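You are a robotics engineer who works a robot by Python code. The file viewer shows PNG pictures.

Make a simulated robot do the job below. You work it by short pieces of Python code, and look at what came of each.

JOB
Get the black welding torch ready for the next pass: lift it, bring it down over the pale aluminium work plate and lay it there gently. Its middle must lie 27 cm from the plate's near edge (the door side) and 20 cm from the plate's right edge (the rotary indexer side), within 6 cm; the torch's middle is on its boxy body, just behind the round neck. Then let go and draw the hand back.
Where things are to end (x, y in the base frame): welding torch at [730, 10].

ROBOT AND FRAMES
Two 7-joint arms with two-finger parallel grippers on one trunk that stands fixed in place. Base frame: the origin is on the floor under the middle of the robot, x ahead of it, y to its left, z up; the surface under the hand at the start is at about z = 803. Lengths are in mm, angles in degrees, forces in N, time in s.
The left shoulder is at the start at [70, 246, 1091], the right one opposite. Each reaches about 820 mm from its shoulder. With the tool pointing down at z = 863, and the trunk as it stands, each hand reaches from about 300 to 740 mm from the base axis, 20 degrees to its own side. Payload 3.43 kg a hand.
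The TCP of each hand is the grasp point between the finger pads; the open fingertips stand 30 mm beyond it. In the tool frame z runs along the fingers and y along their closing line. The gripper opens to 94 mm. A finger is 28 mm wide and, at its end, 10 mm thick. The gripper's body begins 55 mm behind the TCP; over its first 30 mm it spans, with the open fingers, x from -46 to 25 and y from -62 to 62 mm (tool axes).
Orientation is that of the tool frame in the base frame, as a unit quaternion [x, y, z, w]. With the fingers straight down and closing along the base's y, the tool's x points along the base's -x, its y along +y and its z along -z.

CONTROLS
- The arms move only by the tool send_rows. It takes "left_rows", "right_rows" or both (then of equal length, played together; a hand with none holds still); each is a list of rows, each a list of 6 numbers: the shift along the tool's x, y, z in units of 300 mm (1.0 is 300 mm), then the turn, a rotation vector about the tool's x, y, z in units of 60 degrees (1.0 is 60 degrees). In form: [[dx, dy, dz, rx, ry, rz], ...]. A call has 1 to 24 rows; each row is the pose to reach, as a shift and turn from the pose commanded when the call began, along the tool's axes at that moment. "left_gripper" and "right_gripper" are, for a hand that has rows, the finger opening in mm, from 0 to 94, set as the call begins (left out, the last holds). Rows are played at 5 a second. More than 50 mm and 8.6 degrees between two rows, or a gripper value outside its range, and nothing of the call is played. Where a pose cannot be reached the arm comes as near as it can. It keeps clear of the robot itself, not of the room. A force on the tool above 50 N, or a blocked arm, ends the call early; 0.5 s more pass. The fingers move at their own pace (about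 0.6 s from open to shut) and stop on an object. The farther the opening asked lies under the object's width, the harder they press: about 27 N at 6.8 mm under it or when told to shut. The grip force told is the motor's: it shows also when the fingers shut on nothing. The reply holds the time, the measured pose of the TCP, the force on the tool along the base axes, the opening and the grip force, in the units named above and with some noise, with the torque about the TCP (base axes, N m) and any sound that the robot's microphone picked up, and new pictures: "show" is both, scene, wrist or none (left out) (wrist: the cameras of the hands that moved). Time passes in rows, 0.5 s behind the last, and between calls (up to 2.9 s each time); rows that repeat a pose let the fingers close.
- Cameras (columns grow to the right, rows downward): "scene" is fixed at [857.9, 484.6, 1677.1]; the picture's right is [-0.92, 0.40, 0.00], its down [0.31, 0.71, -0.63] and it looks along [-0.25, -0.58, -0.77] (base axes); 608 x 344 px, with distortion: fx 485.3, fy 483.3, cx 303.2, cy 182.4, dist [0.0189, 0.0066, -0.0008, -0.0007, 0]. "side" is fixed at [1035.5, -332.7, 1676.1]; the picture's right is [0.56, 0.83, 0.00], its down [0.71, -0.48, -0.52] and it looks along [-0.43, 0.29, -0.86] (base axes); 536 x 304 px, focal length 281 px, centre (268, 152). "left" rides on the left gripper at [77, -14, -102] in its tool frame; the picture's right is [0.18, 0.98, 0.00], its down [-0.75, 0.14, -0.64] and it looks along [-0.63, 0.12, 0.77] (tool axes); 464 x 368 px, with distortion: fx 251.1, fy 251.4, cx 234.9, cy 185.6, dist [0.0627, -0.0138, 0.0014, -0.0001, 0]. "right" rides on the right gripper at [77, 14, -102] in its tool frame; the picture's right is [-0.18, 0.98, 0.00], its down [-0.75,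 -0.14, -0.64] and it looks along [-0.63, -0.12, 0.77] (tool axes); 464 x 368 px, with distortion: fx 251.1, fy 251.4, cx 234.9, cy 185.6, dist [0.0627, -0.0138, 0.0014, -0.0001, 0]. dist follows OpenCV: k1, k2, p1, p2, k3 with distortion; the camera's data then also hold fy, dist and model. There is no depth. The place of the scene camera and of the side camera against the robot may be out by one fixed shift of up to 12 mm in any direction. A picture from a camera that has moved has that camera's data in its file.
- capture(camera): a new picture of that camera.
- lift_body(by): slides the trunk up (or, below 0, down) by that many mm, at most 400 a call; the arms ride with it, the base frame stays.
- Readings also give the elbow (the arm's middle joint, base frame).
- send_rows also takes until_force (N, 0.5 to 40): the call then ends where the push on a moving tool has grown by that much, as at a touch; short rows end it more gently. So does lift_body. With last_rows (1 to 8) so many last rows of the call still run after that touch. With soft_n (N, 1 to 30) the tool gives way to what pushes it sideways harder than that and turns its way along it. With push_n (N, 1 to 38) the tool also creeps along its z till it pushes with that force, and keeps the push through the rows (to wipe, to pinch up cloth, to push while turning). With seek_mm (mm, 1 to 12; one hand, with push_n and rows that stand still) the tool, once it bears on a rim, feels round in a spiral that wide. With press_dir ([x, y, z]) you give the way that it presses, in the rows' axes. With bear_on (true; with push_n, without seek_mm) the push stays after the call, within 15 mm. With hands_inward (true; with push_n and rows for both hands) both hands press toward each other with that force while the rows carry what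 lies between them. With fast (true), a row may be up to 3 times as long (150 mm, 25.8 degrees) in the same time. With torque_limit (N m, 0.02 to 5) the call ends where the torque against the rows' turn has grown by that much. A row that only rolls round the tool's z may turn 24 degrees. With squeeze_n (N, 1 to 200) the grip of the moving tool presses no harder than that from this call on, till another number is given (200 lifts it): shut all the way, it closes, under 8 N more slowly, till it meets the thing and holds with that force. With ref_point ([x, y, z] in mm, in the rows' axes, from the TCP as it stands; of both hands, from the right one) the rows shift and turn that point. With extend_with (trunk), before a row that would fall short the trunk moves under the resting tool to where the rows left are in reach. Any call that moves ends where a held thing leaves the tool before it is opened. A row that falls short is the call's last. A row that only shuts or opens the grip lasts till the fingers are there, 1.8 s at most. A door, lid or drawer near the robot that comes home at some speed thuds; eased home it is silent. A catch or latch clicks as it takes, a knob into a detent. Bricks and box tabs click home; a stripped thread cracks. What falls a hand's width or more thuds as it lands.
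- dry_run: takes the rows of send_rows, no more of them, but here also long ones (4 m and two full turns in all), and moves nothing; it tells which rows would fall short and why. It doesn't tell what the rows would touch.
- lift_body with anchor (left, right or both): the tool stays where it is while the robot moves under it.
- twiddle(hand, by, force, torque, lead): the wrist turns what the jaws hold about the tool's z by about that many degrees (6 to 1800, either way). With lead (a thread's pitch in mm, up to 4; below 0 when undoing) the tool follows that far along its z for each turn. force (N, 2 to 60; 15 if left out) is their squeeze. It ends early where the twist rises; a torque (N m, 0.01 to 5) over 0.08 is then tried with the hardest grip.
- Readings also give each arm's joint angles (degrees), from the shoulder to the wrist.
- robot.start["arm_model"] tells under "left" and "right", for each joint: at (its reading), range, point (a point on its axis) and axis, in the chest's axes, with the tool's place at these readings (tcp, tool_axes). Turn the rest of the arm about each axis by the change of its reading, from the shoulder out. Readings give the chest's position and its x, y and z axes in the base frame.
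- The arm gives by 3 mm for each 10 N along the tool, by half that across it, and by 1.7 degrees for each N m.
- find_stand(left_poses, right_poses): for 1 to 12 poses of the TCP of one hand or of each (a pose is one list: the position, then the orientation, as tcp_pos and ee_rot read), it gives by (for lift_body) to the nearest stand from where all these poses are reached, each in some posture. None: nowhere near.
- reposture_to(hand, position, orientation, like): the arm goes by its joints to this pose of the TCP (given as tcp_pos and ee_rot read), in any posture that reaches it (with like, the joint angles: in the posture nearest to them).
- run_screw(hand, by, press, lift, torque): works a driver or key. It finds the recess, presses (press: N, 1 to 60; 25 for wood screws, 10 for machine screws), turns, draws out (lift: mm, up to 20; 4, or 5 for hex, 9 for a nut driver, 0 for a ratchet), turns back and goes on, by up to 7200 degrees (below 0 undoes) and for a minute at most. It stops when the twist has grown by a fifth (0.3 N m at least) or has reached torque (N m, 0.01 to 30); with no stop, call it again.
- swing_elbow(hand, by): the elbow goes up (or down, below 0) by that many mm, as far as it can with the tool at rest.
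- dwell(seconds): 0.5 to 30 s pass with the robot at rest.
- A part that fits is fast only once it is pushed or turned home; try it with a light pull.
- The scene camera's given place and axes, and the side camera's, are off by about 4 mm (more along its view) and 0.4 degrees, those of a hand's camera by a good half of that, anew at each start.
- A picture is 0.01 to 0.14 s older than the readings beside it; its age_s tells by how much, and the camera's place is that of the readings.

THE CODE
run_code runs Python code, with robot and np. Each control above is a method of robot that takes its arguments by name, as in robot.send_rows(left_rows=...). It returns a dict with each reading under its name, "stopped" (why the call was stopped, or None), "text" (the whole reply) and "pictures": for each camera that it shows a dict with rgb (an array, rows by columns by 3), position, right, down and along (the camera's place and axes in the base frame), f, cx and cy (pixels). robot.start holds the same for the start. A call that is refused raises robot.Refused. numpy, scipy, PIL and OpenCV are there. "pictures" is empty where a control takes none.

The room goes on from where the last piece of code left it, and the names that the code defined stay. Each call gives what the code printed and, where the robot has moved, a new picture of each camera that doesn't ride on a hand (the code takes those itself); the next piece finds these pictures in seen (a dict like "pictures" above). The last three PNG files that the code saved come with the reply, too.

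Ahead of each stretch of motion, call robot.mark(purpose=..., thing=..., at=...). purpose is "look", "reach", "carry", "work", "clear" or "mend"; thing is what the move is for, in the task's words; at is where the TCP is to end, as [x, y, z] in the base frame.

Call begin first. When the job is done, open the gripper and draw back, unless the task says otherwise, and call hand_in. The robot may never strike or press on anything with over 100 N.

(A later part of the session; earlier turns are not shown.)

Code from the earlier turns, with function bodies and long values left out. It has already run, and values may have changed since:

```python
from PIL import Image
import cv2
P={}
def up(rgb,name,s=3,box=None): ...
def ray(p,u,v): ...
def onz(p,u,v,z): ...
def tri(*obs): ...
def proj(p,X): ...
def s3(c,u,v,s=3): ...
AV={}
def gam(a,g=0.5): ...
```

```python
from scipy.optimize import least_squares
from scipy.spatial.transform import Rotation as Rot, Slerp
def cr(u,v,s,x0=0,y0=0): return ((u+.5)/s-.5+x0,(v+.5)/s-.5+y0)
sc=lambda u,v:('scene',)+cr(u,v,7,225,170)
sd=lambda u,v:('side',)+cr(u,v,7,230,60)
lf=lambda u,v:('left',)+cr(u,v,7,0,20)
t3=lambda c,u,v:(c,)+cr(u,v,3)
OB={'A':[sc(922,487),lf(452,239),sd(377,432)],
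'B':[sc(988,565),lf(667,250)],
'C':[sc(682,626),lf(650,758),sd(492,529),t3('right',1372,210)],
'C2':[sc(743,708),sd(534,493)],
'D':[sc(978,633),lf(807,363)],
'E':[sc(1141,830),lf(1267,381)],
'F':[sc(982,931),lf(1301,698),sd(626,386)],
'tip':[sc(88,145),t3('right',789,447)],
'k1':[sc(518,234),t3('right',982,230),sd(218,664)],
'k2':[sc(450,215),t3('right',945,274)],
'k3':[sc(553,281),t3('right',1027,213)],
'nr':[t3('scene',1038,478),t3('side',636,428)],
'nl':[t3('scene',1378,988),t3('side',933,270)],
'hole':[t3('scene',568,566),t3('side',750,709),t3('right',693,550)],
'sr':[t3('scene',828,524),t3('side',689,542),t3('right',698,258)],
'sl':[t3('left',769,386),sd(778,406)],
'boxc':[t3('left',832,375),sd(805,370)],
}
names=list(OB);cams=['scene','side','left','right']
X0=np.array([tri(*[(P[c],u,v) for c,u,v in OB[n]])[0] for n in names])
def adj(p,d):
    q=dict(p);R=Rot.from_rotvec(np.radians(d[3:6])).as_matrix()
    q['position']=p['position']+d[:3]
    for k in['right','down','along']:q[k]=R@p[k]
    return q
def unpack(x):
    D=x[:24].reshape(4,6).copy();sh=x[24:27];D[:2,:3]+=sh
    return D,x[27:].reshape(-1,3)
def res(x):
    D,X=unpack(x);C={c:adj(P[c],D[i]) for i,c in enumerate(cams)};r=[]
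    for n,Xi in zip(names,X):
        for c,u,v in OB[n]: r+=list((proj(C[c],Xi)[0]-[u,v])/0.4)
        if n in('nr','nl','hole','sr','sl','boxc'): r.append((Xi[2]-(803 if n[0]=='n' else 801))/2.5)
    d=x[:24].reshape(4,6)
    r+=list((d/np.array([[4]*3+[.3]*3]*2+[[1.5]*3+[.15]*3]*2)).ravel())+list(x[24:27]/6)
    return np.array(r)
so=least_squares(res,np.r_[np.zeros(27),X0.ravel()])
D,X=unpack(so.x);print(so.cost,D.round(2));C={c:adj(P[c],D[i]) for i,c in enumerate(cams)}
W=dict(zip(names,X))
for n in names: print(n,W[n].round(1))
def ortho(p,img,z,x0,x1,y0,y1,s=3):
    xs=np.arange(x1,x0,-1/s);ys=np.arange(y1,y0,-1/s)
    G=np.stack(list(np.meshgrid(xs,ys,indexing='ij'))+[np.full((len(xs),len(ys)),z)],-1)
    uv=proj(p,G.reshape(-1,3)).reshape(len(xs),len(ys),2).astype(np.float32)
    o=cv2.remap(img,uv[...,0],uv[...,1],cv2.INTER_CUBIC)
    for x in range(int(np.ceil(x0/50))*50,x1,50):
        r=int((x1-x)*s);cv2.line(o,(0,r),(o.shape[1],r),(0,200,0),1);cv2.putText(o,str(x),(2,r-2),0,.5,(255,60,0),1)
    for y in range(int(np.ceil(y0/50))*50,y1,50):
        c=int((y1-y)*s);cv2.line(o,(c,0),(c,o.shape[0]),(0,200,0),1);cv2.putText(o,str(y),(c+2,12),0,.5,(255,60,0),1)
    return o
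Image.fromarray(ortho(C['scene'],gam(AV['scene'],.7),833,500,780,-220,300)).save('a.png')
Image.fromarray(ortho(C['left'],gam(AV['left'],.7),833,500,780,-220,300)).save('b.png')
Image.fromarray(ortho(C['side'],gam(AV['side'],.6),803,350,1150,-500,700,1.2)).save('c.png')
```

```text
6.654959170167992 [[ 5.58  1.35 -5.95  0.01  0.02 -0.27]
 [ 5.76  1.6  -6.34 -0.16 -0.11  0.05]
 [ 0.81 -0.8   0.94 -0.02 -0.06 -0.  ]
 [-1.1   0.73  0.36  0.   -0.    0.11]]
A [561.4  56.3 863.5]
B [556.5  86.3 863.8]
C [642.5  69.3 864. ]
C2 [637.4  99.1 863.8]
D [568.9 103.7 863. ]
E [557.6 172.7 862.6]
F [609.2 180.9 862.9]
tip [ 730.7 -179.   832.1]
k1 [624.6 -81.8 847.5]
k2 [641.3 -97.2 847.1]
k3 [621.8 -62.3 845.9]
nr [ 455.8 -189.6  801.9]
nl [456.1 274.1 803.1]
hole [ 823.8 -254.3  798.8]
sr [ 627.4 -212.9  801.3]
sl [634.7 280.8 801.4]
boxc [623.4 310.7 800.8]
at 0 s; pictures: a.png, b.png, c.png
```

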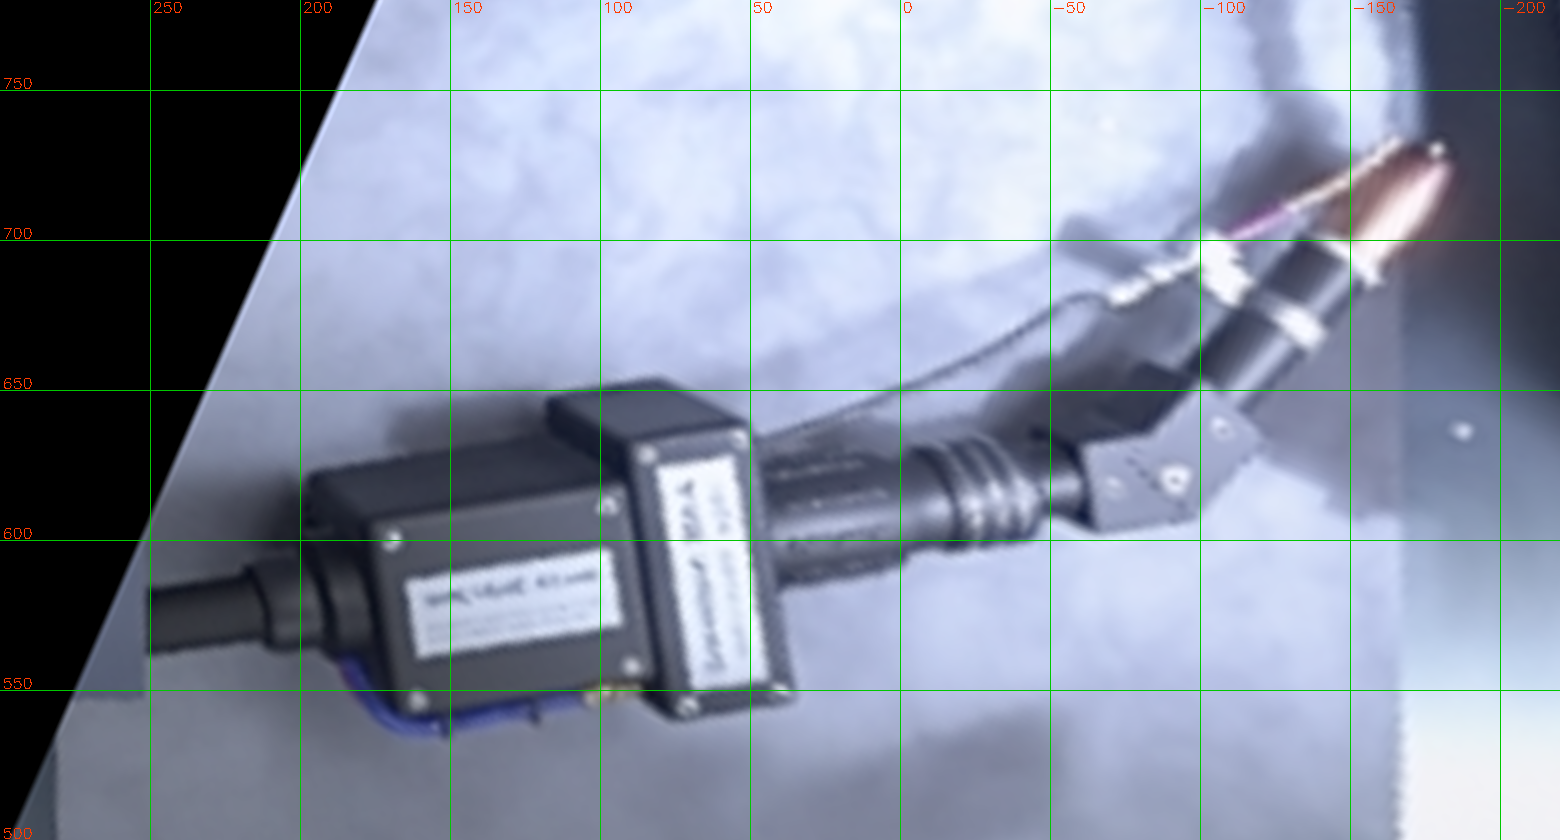

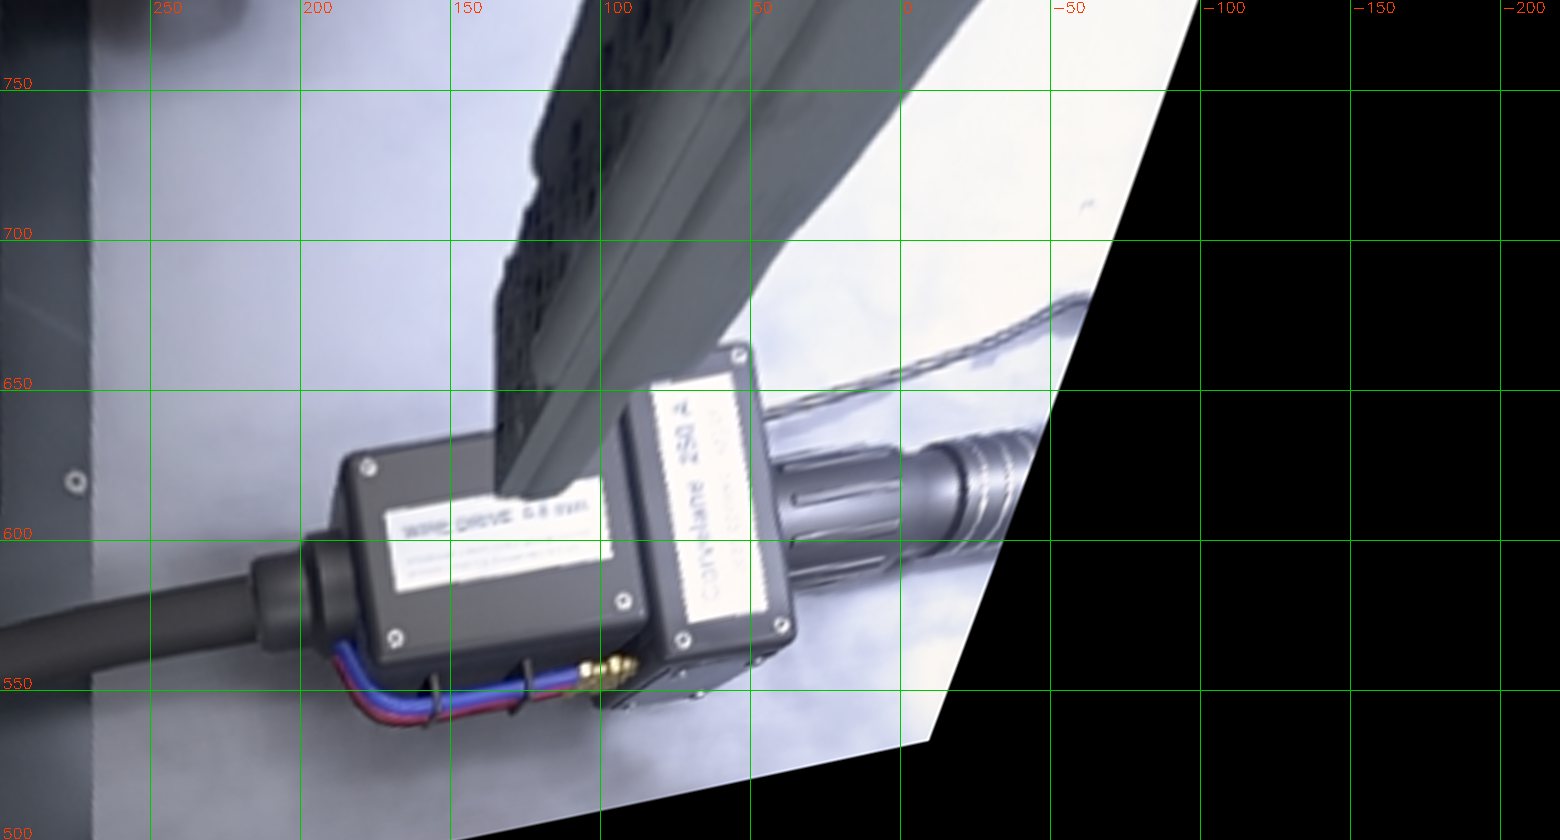

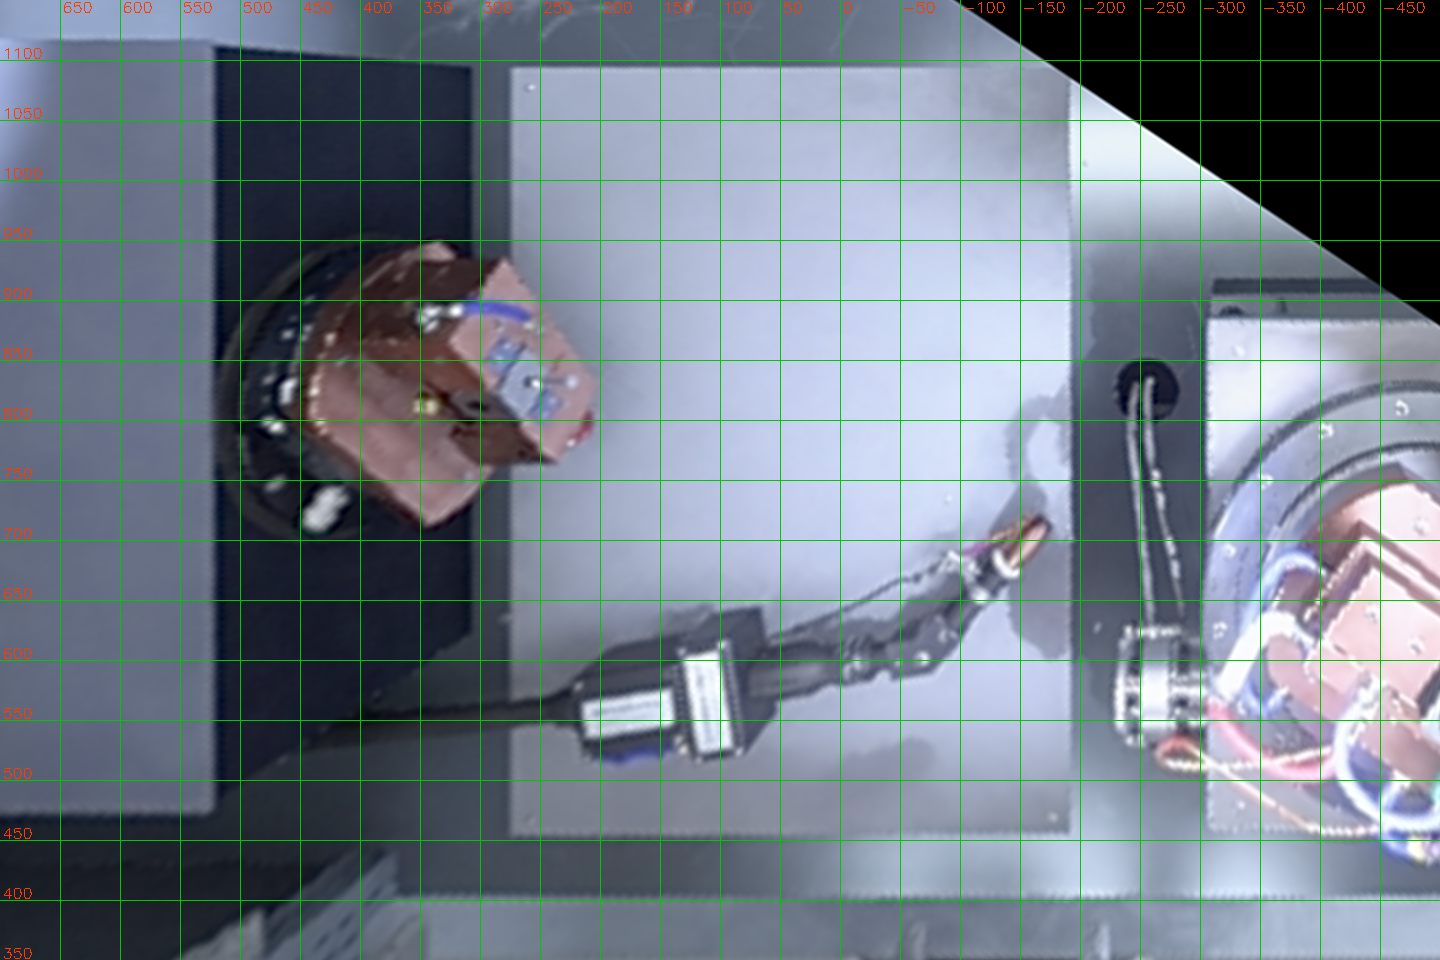

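```python
M0=np.mean([W[k] for k in['A','B','C','C2']],0);M0[2]=833
fw=(W['D']-W['E']);fw[2]=0;fw/=np.linalg.norm(fw)
lat=np.array([-fw[1],fw[0],0]);Z=np.array([0,0,1.])
print(M0,fw,lat)
def Rz(a): return Rot.from_euler('z',a,degrees=True)
def grasp(t):
    t=np.radians(t)
    z=fw*np.sin(t)-Z*np.cos(t);y=lat;x=np.cross(y,z)
    s=-22.5-30*np.sin(t)-14*np.cos(t)
    p=M0+fw*s-3*lat;p[2]=841
    return p,Rot.from_matrix(np.c_[x,y,z])
def torows(p0,R0,poses):
    return [list(map(float,np.r_[R0.inv().apply(p-p0)/300,np.degrees((R0.inv()*R).as_rotvec())/60])) for p,R in poses]
p0=np.array(robot.start['left_tcp_pos']);R0=Rot.from_quat(robot.start['left_ee_rot'])
MID=M0+5*fw;GOAL=np.array([729,10,833.])
for t in(15,20,24):
    pg,Rg=grasp(t);a=25
    pp=GOAL+Rz(a).apply(pg-MID);Rp=Rz(a)*Rg
    poses=[(pg-Rg.apply([0,0,85]),Rg),(pg,Rg),(pg+60*Z,Rg),(pp+60*Z,Rp),(pp,Rp),(pp-Rp.apply([0,0,100]),Rp)]
    r=robot.dry_run(left_rows=torows(p0,R0,poses))
    print(t,pg.round(1),pp.round(1),r['text'],r.keys())
print('tip ends',GOAL+Rz(25).apply(W['tip']-MID))
print('probe',tri((C['scene'],*cr(668,995,3)),(C['side'],*cr(955,712,7,230,60))))
print('hose',tri((C['scene'],*sc(1030,655)[1:]),(C['left'],*lf(872,225)[1:])))
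for n,uv in dict(fbRearNear=(700,212),fbFrontNear=(420,205),rbNear=(1300,335),rbFar=(1335,720),rbFrontNear=(755,312)).items():
    q=onz(C['left'],*lf(*uv)[1:],862)-M0;print(n,round(q@fw,1),round(q@lat,1))
print('post',onz(C['side'],*cr(345,470,6,270,0),801),onz(C['side'],*cr(305,440,6,270,0),801))
```

```text
[599.46001094  77.72661355 833.        ] [ 0.16066442 -0.98700909  0.        ] [0.98700909 0.16066442 0.        ]
15 [589.5 120.5 841. ] [699.1  48.6 841. ] every row is in reach dict_keys(['stopped', 'text', 'every row is in reach', 'pictures'])
20 [589.1 122.6 841. ] [697.9  50.4 841. ] every row is in reach dict_keys(['stopped', 'text', 'every row is in reach', 'pictures'])
24 [588.9 124.1 841. ] [697.   51.7 841. ] every row is in reach dict_keys(['stopped', 'text', 'every row is in reach', 'pictures'])
tip ends [ 953.6330128  -163.08922518  832.12229543]
probe (array([858.9, 152.6, 915. ]), [0.4, 0.4])
hose (array([552.6, 108.3, 845.5]), [1.1, 1.1])
fbRearNear -20.9 -45.9
fbFrontNear 18.6 -44.9
rbNear -106.4 -32.7
rbFar -105.7 30.6
rbFrontNear -24.6 -32.7
post [440.06607173 376.27994246 801.        ] [400.70242027 371.76606293 801.        ]
at 0 s; pictures: scene, side
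```

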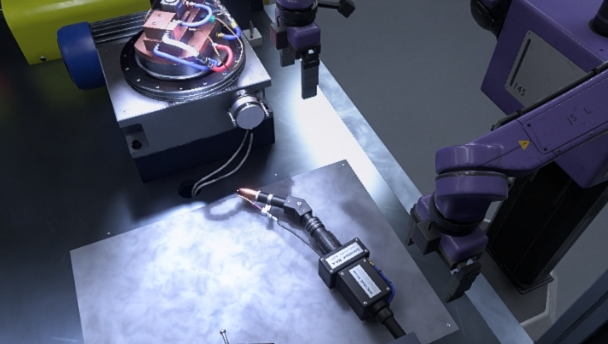

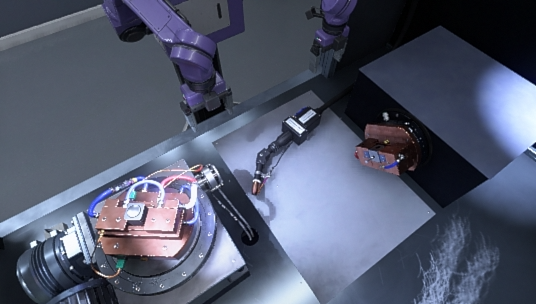

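```python
pg,Rg=grasp(18)
pre=pg-Rg.apply([0,0,85])
def ease(n,r=0.25):
    t=np.linspace(0,1,1001);v=np.clip(np.minimum(t,1-t)/r,0,1);s=np.cumsum(v);s/=s[-1]
    return np.interp(np.arange(1,n+1)/n,t,s)
def line(pa,Ra,pb,Rb,n):
    sl=Slerp([0,1],Rot.concatenate([Ra,Rb]))
    return [(pa+(pb-pa)*s,sl(min(s,1))) for s in ease(n)]
cur=[p0,R0]
def go(poses,**k):
    r=robot.send_rows(left_rows=torows(cur[0],cur[1],poses),**k)
    if r['stopped']: cur[:]=[np.array(r['left_tcp_pos']),Rot.from_quat(r['left_ee_rot'])]
    else: cur[:]=poses[-1]
    print(r['text']);return r
poses=line(p0,R0,pre,Rg,14)
d=robot.dry_run(left_rows=torows(p0,R0,poses));print(d['text'])
if 'every row is in reach' in d['text']:
    robot.mark(purpose='reach',thing='welding torch',at=pg.round(1).tolist())
    r=go(poses,left_gripper=94,show='wrist')
    print(pre,Rg.as_quat())
    L1=r['pictures']['left'];im=cv2.resize(gam(L1['rgb'],.6),None,fx=3,fy=3,interpolation=cv2.INTER_CUBIC)
    for n in['A','B','C','C2','D','E','F','k1','tip']:
        u,v=(proj(L1,W[n])[0]+.5)*3;cv2.circle(im,(int(u),int(v)),5,(255,0,0),1)
    Image.fromarray(im).save('a.png')
```

```text
every row is in reach
clock: 3.5
left_tcp_pos: [585.4, 149.0, 922.6]
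left_ee_rot: [0.64, 0.752, -0.101, 0.12]
left_force: [0.4, 0.1, 0.2]
left_wrist_torque: [-0.01, 0.0, -0.01]
left_opening: 94.0
left_finger_force: 0.1
left_joint angles: [130.4, 19.1, 27.6, 83.2, -4.2, -58.9, -48.6]
left_elbow: [297.1, 329.6, 1252.9]
right_tcp_pos: [574.6, -200.8, 1105.0]
right_ee_rot: [0.0, 1.0, -0.001, 0.0]
right_force: [0.5, -0.1, 0.3]
right_wrist_torque: [0.01, 0.03, -0.06]
right_opening: 93.8
right_finger_force: 0.0
right_joint angles: [149.2, 1.0, 9.3, 69.7, 23.2, -95.9, 37.5]
right_elbow: [239.0, -250.2, 1323.0]
left joints allow a turn about the tool's z of: [150.0, -250.0]
trunk travel left (down, up): [-671.0, 169.0]
chest position: [-0.6, -0.0, 1090.4]
chest axes: [[1.0, 0.0, 0.0], [0.0, 1.0, 0.0], [0.0, 0.0, 1.0]]
[585.0352966  147.66944173 921.83980389] [ 0.639842    0.75241642 -0.10134102  0.11917105]
at 3 s; pictures: scene, side, a.png
```

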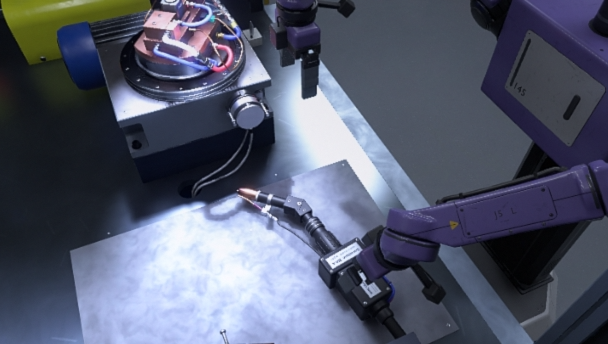

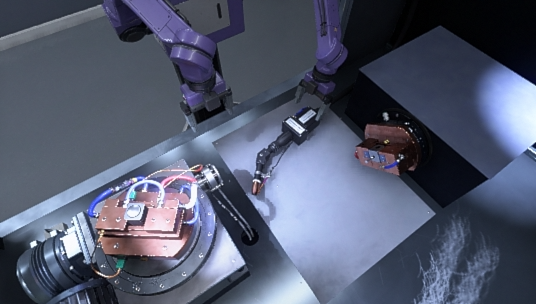

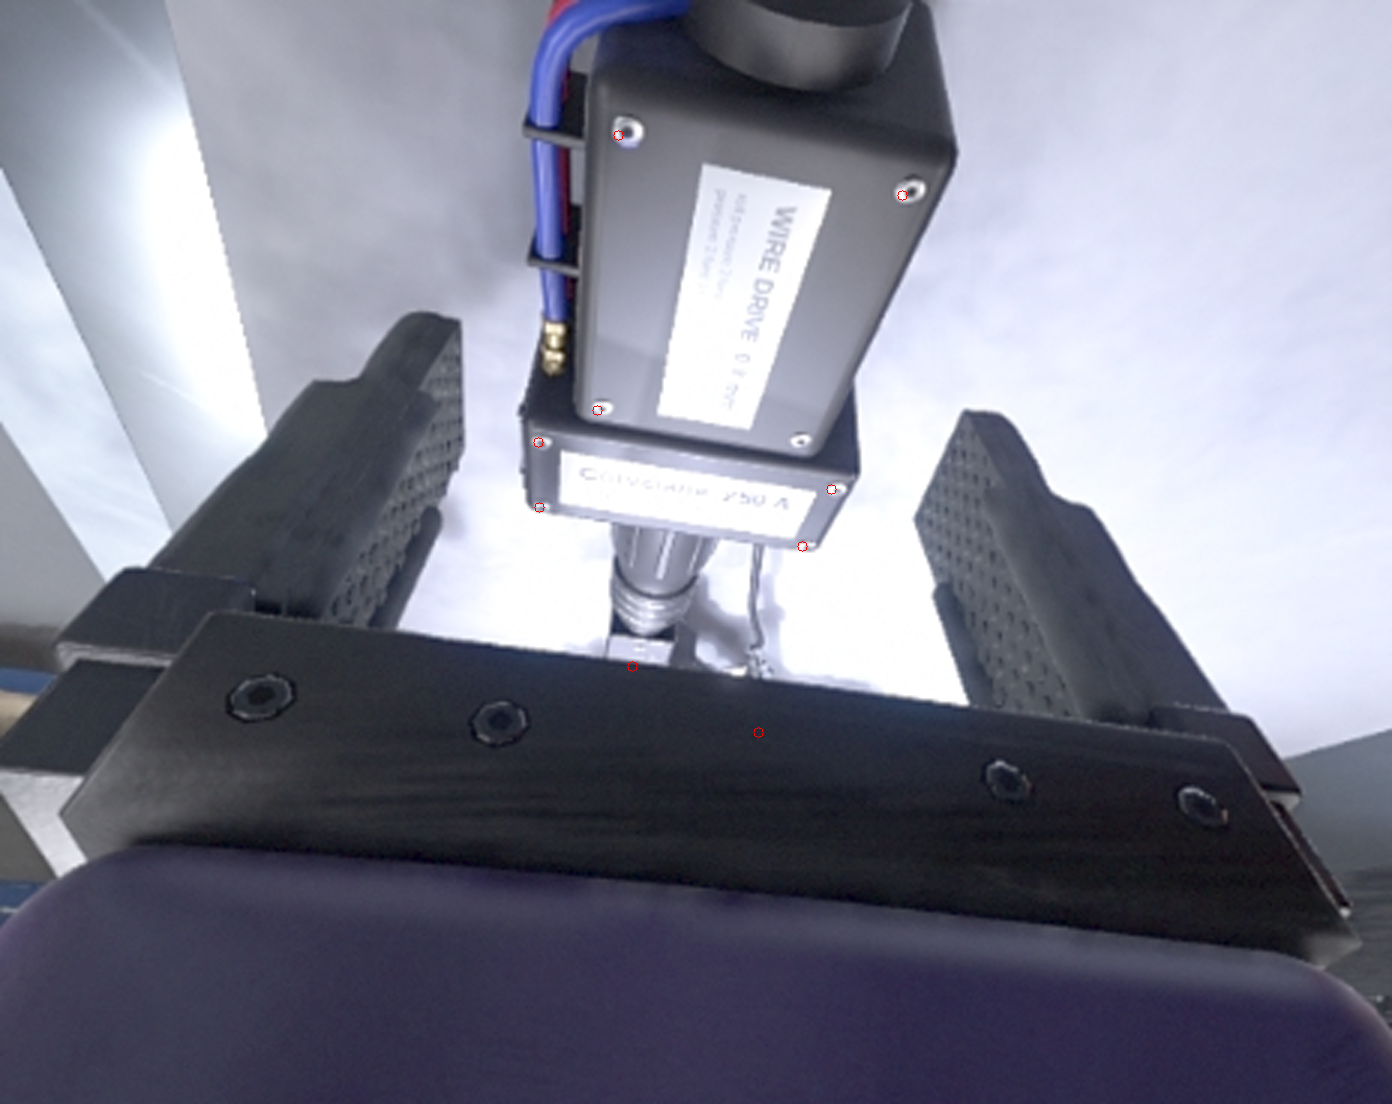

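```python
AM=robot.start['arm_model']['left'];CH=np.array(r['chest position'])
def fk(q):
    R=np.eye(3);t=np.zeros(3);pts=[]
    for a,p,ax,qi in zip(AM['at'],AM['point'],AM['axis'],q):
        p=np.array(p);pts.append(R@p+t+CH)
        Ri=Rot.from_rotvec(np.array(ax)*np.radians(qi-a)).as_matrix()
        t=t+R@(p-Ri@p);R=R@Ri
    return R@np.array(AM['tcp'])+t+CH,Rot.from_matrix(R@np.array(AM['tool_axes']).T),np.array(pts)
def ik(q,p,R):
    q=np.array(q,float)
    def e(q):
        a,b,_=fk(q);return np.r_[p-a,200*(R*b.inv()).as_rotvec()]
    for i in range(15):
        e0=e(q);J=np.array([(e0-e(q+1e-3*v))/1e-3 for v in np.eye(7)]).T
        q+=np.linalg.pinv(J)@e0*.7
    return q
q=r['left_joint angles'];print(fk(q)[0],fk(q)[2].round())
pp=GOAL+Rz(25).apply(pg-MID);Rp=Rz(25)*Rg
for p,R in line(pre,Rg,pg,Rg,3)+[(pg+50*Z,Rg)]+line(pg+50*Z,Rg,pp+50*Z,Rp,6)+[(pp,Rp)]:
    q=ik(q,p,R);print(p.round(),q.round(),fk(q)[2][3:6].round().tolist())
S={c:np.mean([robot.capture(camera=c)['pictures'][c]['rgb'].astype(float) for i in range(3)],0) for c in['scene','side']}
for c,n in(('scene','a.png'),('side','b.png')):
    im=cv2.resize(gam(S[c],.55),None,fx=3,fy=3,interpolation=cv2.INTER_CUBIC)
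    for xy in[(440,375),(400,375)]:
        uv=((proj(C[c],[[*xy,z] for z in range(803,1300,50)])+.5)*3).astype(int)
        for u,v in uv: cv2.circle(im,(int(u),int(v)),4,(255,0,0),-1)
    Image.fromarray(im).save(n)
```

```text
[584.71027124 148.77836762 922.93809001] [[  69.  177. 1090.]
 [  69.  246. 1090.]
 [ 132.  275. 1144.]
 [ 298.  328. 1251.]
 [ 399.  297. 1217.]
 [ 574.  207. 1104.]
 [ 577.  190. 1051.]]
[586. 140. 899.] [127.  18.  28.  82.  -5. -56. -49.] [[308.0, 321.0, 1239.0], [407.0, 289.0, 1202.0], [577.0, 198.0, 1080.0]]
[588. 129. 863.] [123.  16.  28.  81.  -6. -52. -51.] [[321.0, 311.0, 1221.0], [418.0, 278.0, 1177.0], [579.0, 187.0, 1044.0]]
[589. 122. 841.] [119.  14.  28.  79.  -7. -50. -51.] [[329.0, 304.0, 1208.0], [424.0, 271.0, 1160.0], [580.0, 180.0, 1022.0]]
[589. 122. 891.] [125.  15.  29.  81.  -5. -55. -48.] [[315.0, 308.0, 1233.0], [413.0, 274.0, 1195.0], [580.0, 180.0, 1072.0]]
[597. 116. 891.] [124.  14.  29.  78.  -4. -55. -47.] [[319.0, 301.0, 1230.0], [418.0, 267.0, 1193.0], [586.0, 174.0, 1072.0]]
[620. 102. 891.] [122.  10.  29.  72.  -2. -57. -42.] [[328.0, 281.0, 1219.0], [429.0, 248.0, 1186.0], [603.0, 158.0, 1072.0]]
[644.  86. 891.] [118.   5.  28.  63.   1. -59. -36.] [[337.0, 259.0, 1204.0], [440.0, 227.0, 1177.0], [622.0, 140.0, 1072.0]]
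[668.  70. 891.] [114.   1.  28.  53.   3. -62. -30.] [[345.0, 235.0, 1182.0], [450.0, 205.0, 1163.0], [641.0, 122.0, 1072.0]]
[690.  55. 891.] [108.  -4.  27.  40.   5. -67. -23.] [[351.0, 212.0, 1153.0], [458.0, 184.0, 1145.0], [659.0, 105.0, 1072.0]]
[698.  50. 891.] [105.  -6.  27.  34.   6. -70. -21.] [[353.0, 202.0, 1138.0], [461.0, 175.0, 1134.0], [665.0, 98.0, 1072.0]]
[698.  50. 841.] [ 98.  -7.  26.  30.   5. -67. -23.] [[356.0, 198.0, 1106.0], [463.0, 172.0, 1096.0], [665.0, 98.0, 1022.0]]
at 3 s; pictures: a.png, b.png
```

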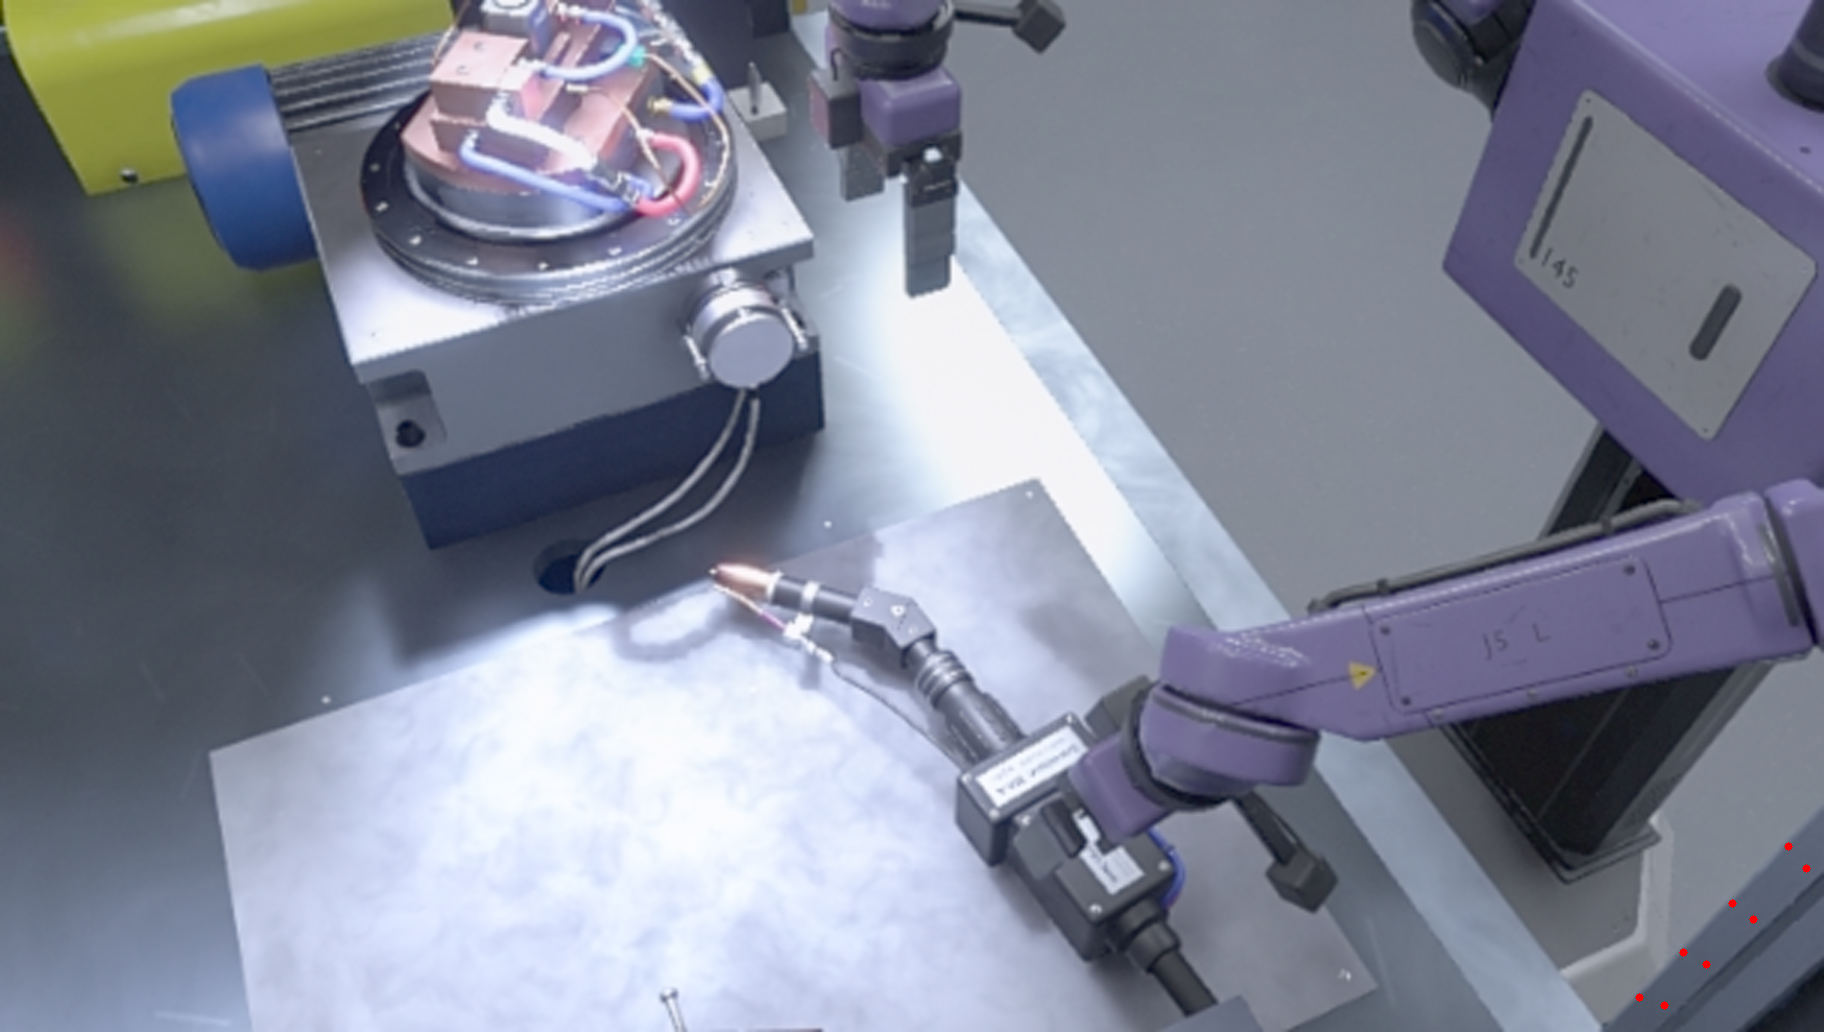

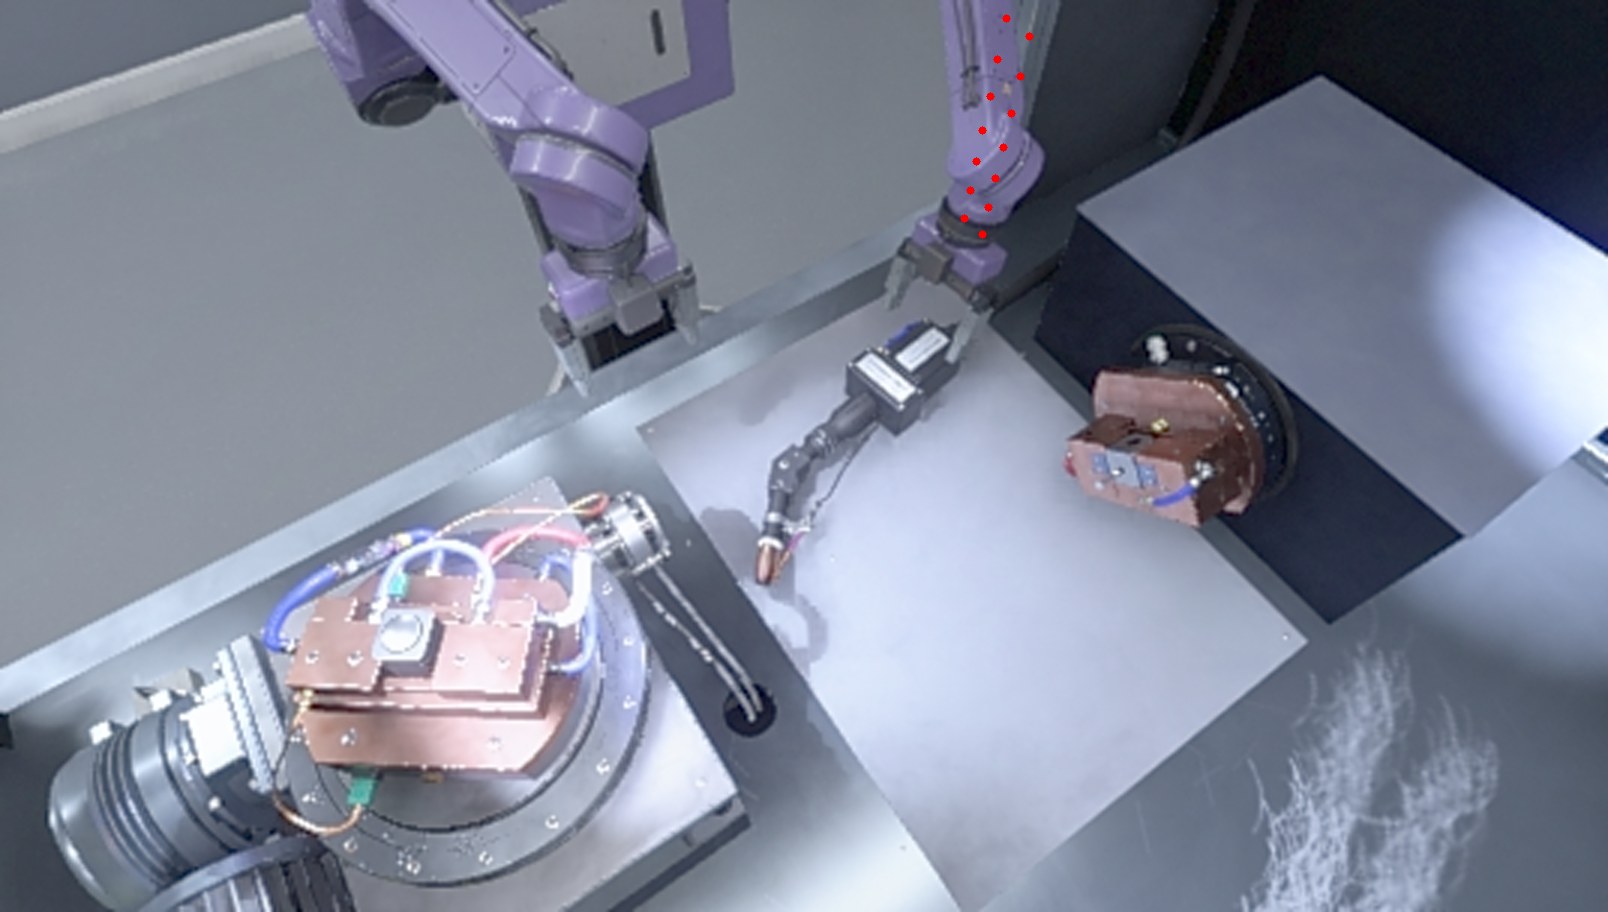

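```python
pg=pg+0.5*lat
robot.mark(purpose='reach',thing='welding torch',at=pg.round(1).tolist())
r=go(line(cur[0],cur[1],pg,Rg,7))
if not r['stopped'] and np.linalg.norm(r['left_force'])<4:
    r=go([(pg,Rg)],left_gripper=0,show='wrist')
    L2=r['pictures']['left'];up(gam(L2['rgb'],.6),'a.png')
```

```text
clock: 5.3
left_tcp_pos: [590.7, 122.9, 840.7]
left_ee_rot: [0.639, 0.753, -0.101, 0.12]
left_force: [0.2, -0.8, -0.7]
left_wrist_torque: [-0.02, 0.02, -0.02]
left_opening: 94.0
left_finger_force: 0.0
left_joint angles: [119.5, 14.4, 27.9, 79.1, -7.0, -49.5, -51.6]
left_elbow: [331.7, 304.2, 1210.8]
right_tcp_pos: [574.7, -200.7, 1105.0]
right_ee_rot: [0.0, 1.0, -0.001, 0.0]
right_force: [0.2, 0.2, -0.1]
right_wrist_torque: [0.05, -0.02, 0.0]
right_opening: 93.8
right_finger_force: 0.0
right_joint angles: [149.2, 1.0, 9.3, 69.7, 23.2, -95.9, 37.5]
right_elbow: [239.0, -250.2, 1323.0]
left joints allow a turn about the tool's z of: [150.0, -260.0]
trunk travel left (down, up): [-671.0, 169.0]
chest position: [-0.5, -0.0, 1090.4]
chest axes: [[1.0, 0.0, -0.0001], [0.0, 1.0, 0.0], [0.0001, 0.0, 1.0]]
clock: 6.3
left_tcp_pos: [590.3, 122.0, 840.7]
left_ee_rot: [0.641, 0.752, -0.102, 0.118]
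left_force: [-2.6, -0.9, -0.2]
left_mean force: [-2.64, -0.29, 0.68]
left_wrist_torque: [0.17, 0.06, -0.09]
left_opening: 83.3
left_finger_force: 26.6
left_joint angles: [119.3, 14.3, 28.1, 78.9, -6.8, -50.0, -51.7]
left_elbow: [330.8, 303.2, 1203.8]
right_tcp_pos: [574.3, -200.8, 1105.2]
right_ee_rot: [0.0, 1.0, -0.001, 0.0]
right_force: [0.0, -0.2, -0.4]
right_mean force: [-0.17, 0.24, -0.18]
right_wrist_torque: [-0.01, 0.0, 0.0]
right_opening: 93.8
right_finger_force: 0.0
right_joint angles: [149.2, 1.1, 9.3, 69.7, 23.2, -95.9, 37.5]
right_elbow: [239.0, -250.2, 1323.0]
left joints allow a turn about the tool's z of: [150.0, -260.0]
trunk travel left (down, up): [-671.0, 169.0]
chest position: [-0.9, -0.0, 1090.4]
chest axes: [[1.0, 0.0, 0.0003], [0.0, 1.0, 0.0], [-0.0003, 0.0, 1.0]]
at 6 s; pictures: scene, side, a.png
```

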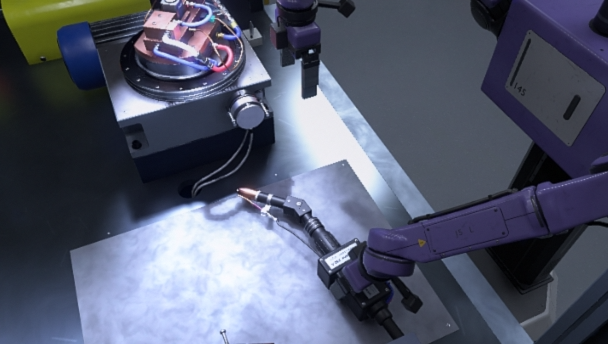

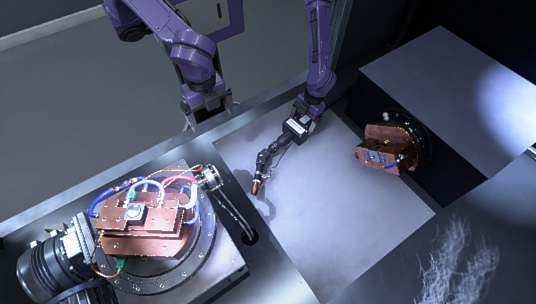

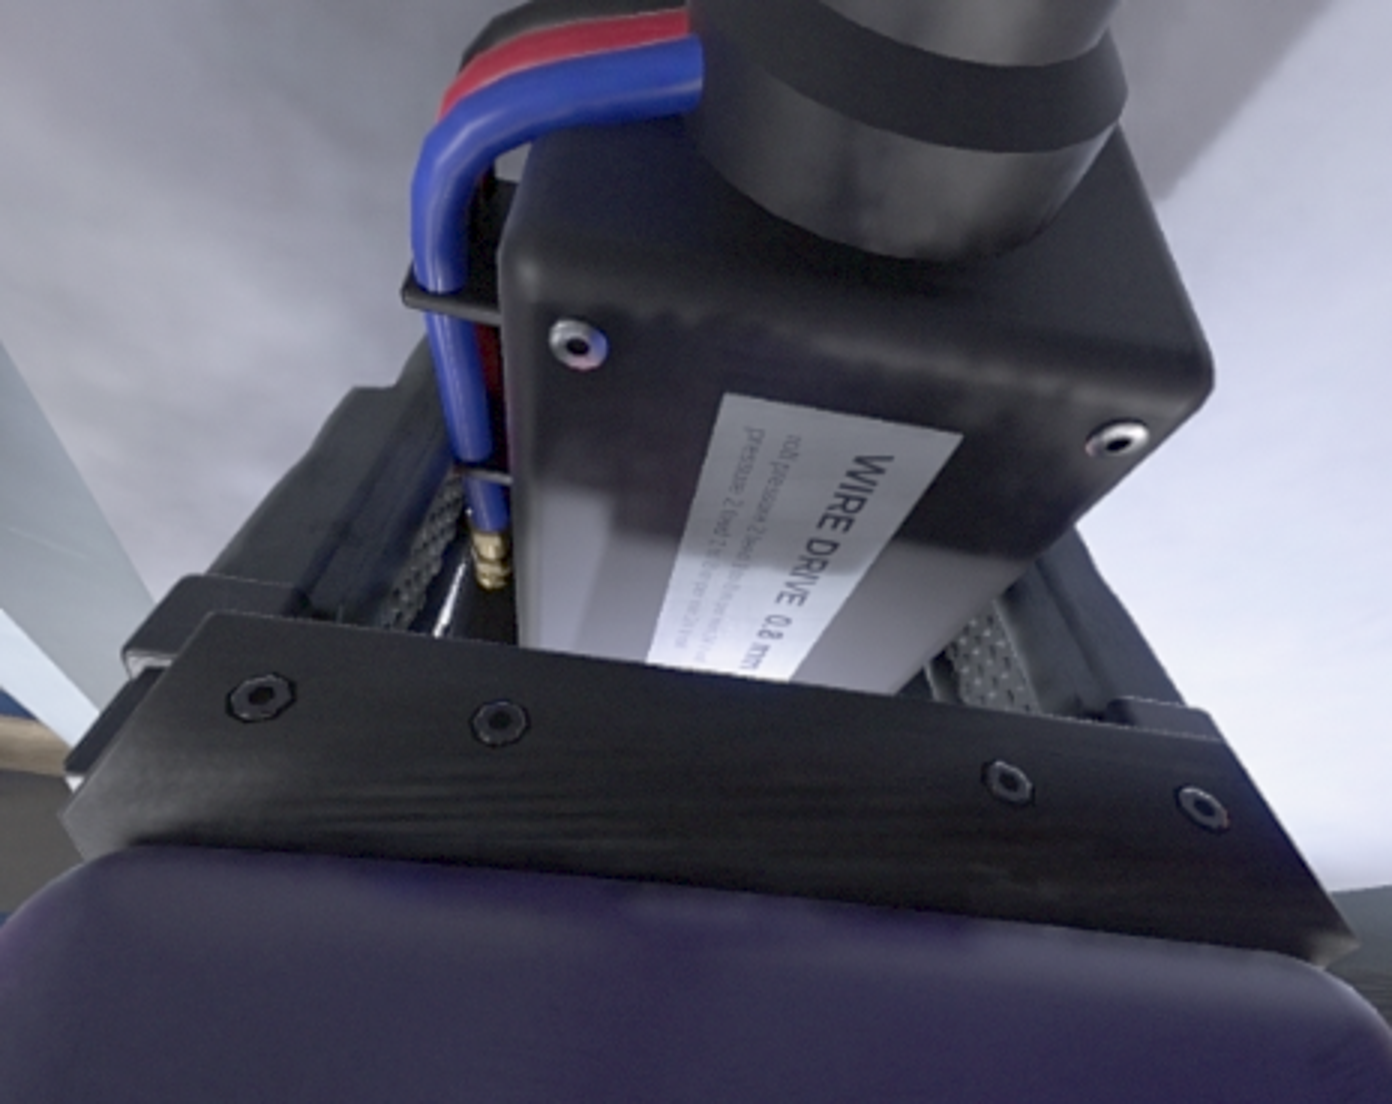

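```python
r2=robot.capture(camera='left');print(r2['text'])
L2=r2['pictures']['left']
for n,uv in dict(E=(578,344),F=(1119,441)).items():
    q=onz(L2,*cr(*uv,3),863);print(n,q.round(1),W[n].round(1),'lat to tcp',(q-np.array(r['left_tcp_pos']))@lat)
for n,uv in dict(clip1=(403,295),clip2=(453,468)).items():
    q=onz(L2,*cr(*uv,3),851);print(n,(q-np.array(r['left_tcp_pos']))@lat,(q-np.array(r['left_tcp_pos']))@fw)
S={c:np.mean([robot.capture(camera=c)['pictures'][c]['rgb'].astype(float) for i in range(3)],0) for c in['scene','side']}
up(gam(S['scene'],.6),'a.png',7,(225,170,445,344));up(gam(S['side'],.6),'b.png',10,(240,80,350,200));up(gam(L2['rgb'],.6),'c.png')
```

```text
taken
E [561.7 174.1 863. ] [557.6 172.7 862.6] lat to tcp -19.856703713508505
F [613.1 181.6 863. ] [609.2 180.9 862.9] lat to tcp 32.07621770702708
clip1 -39.24021607599039 -47.01830661026125
clip2 -37.433434101645275 -18.769352527370632
at 6 s; pictures: a.png, b.png, c.png
```

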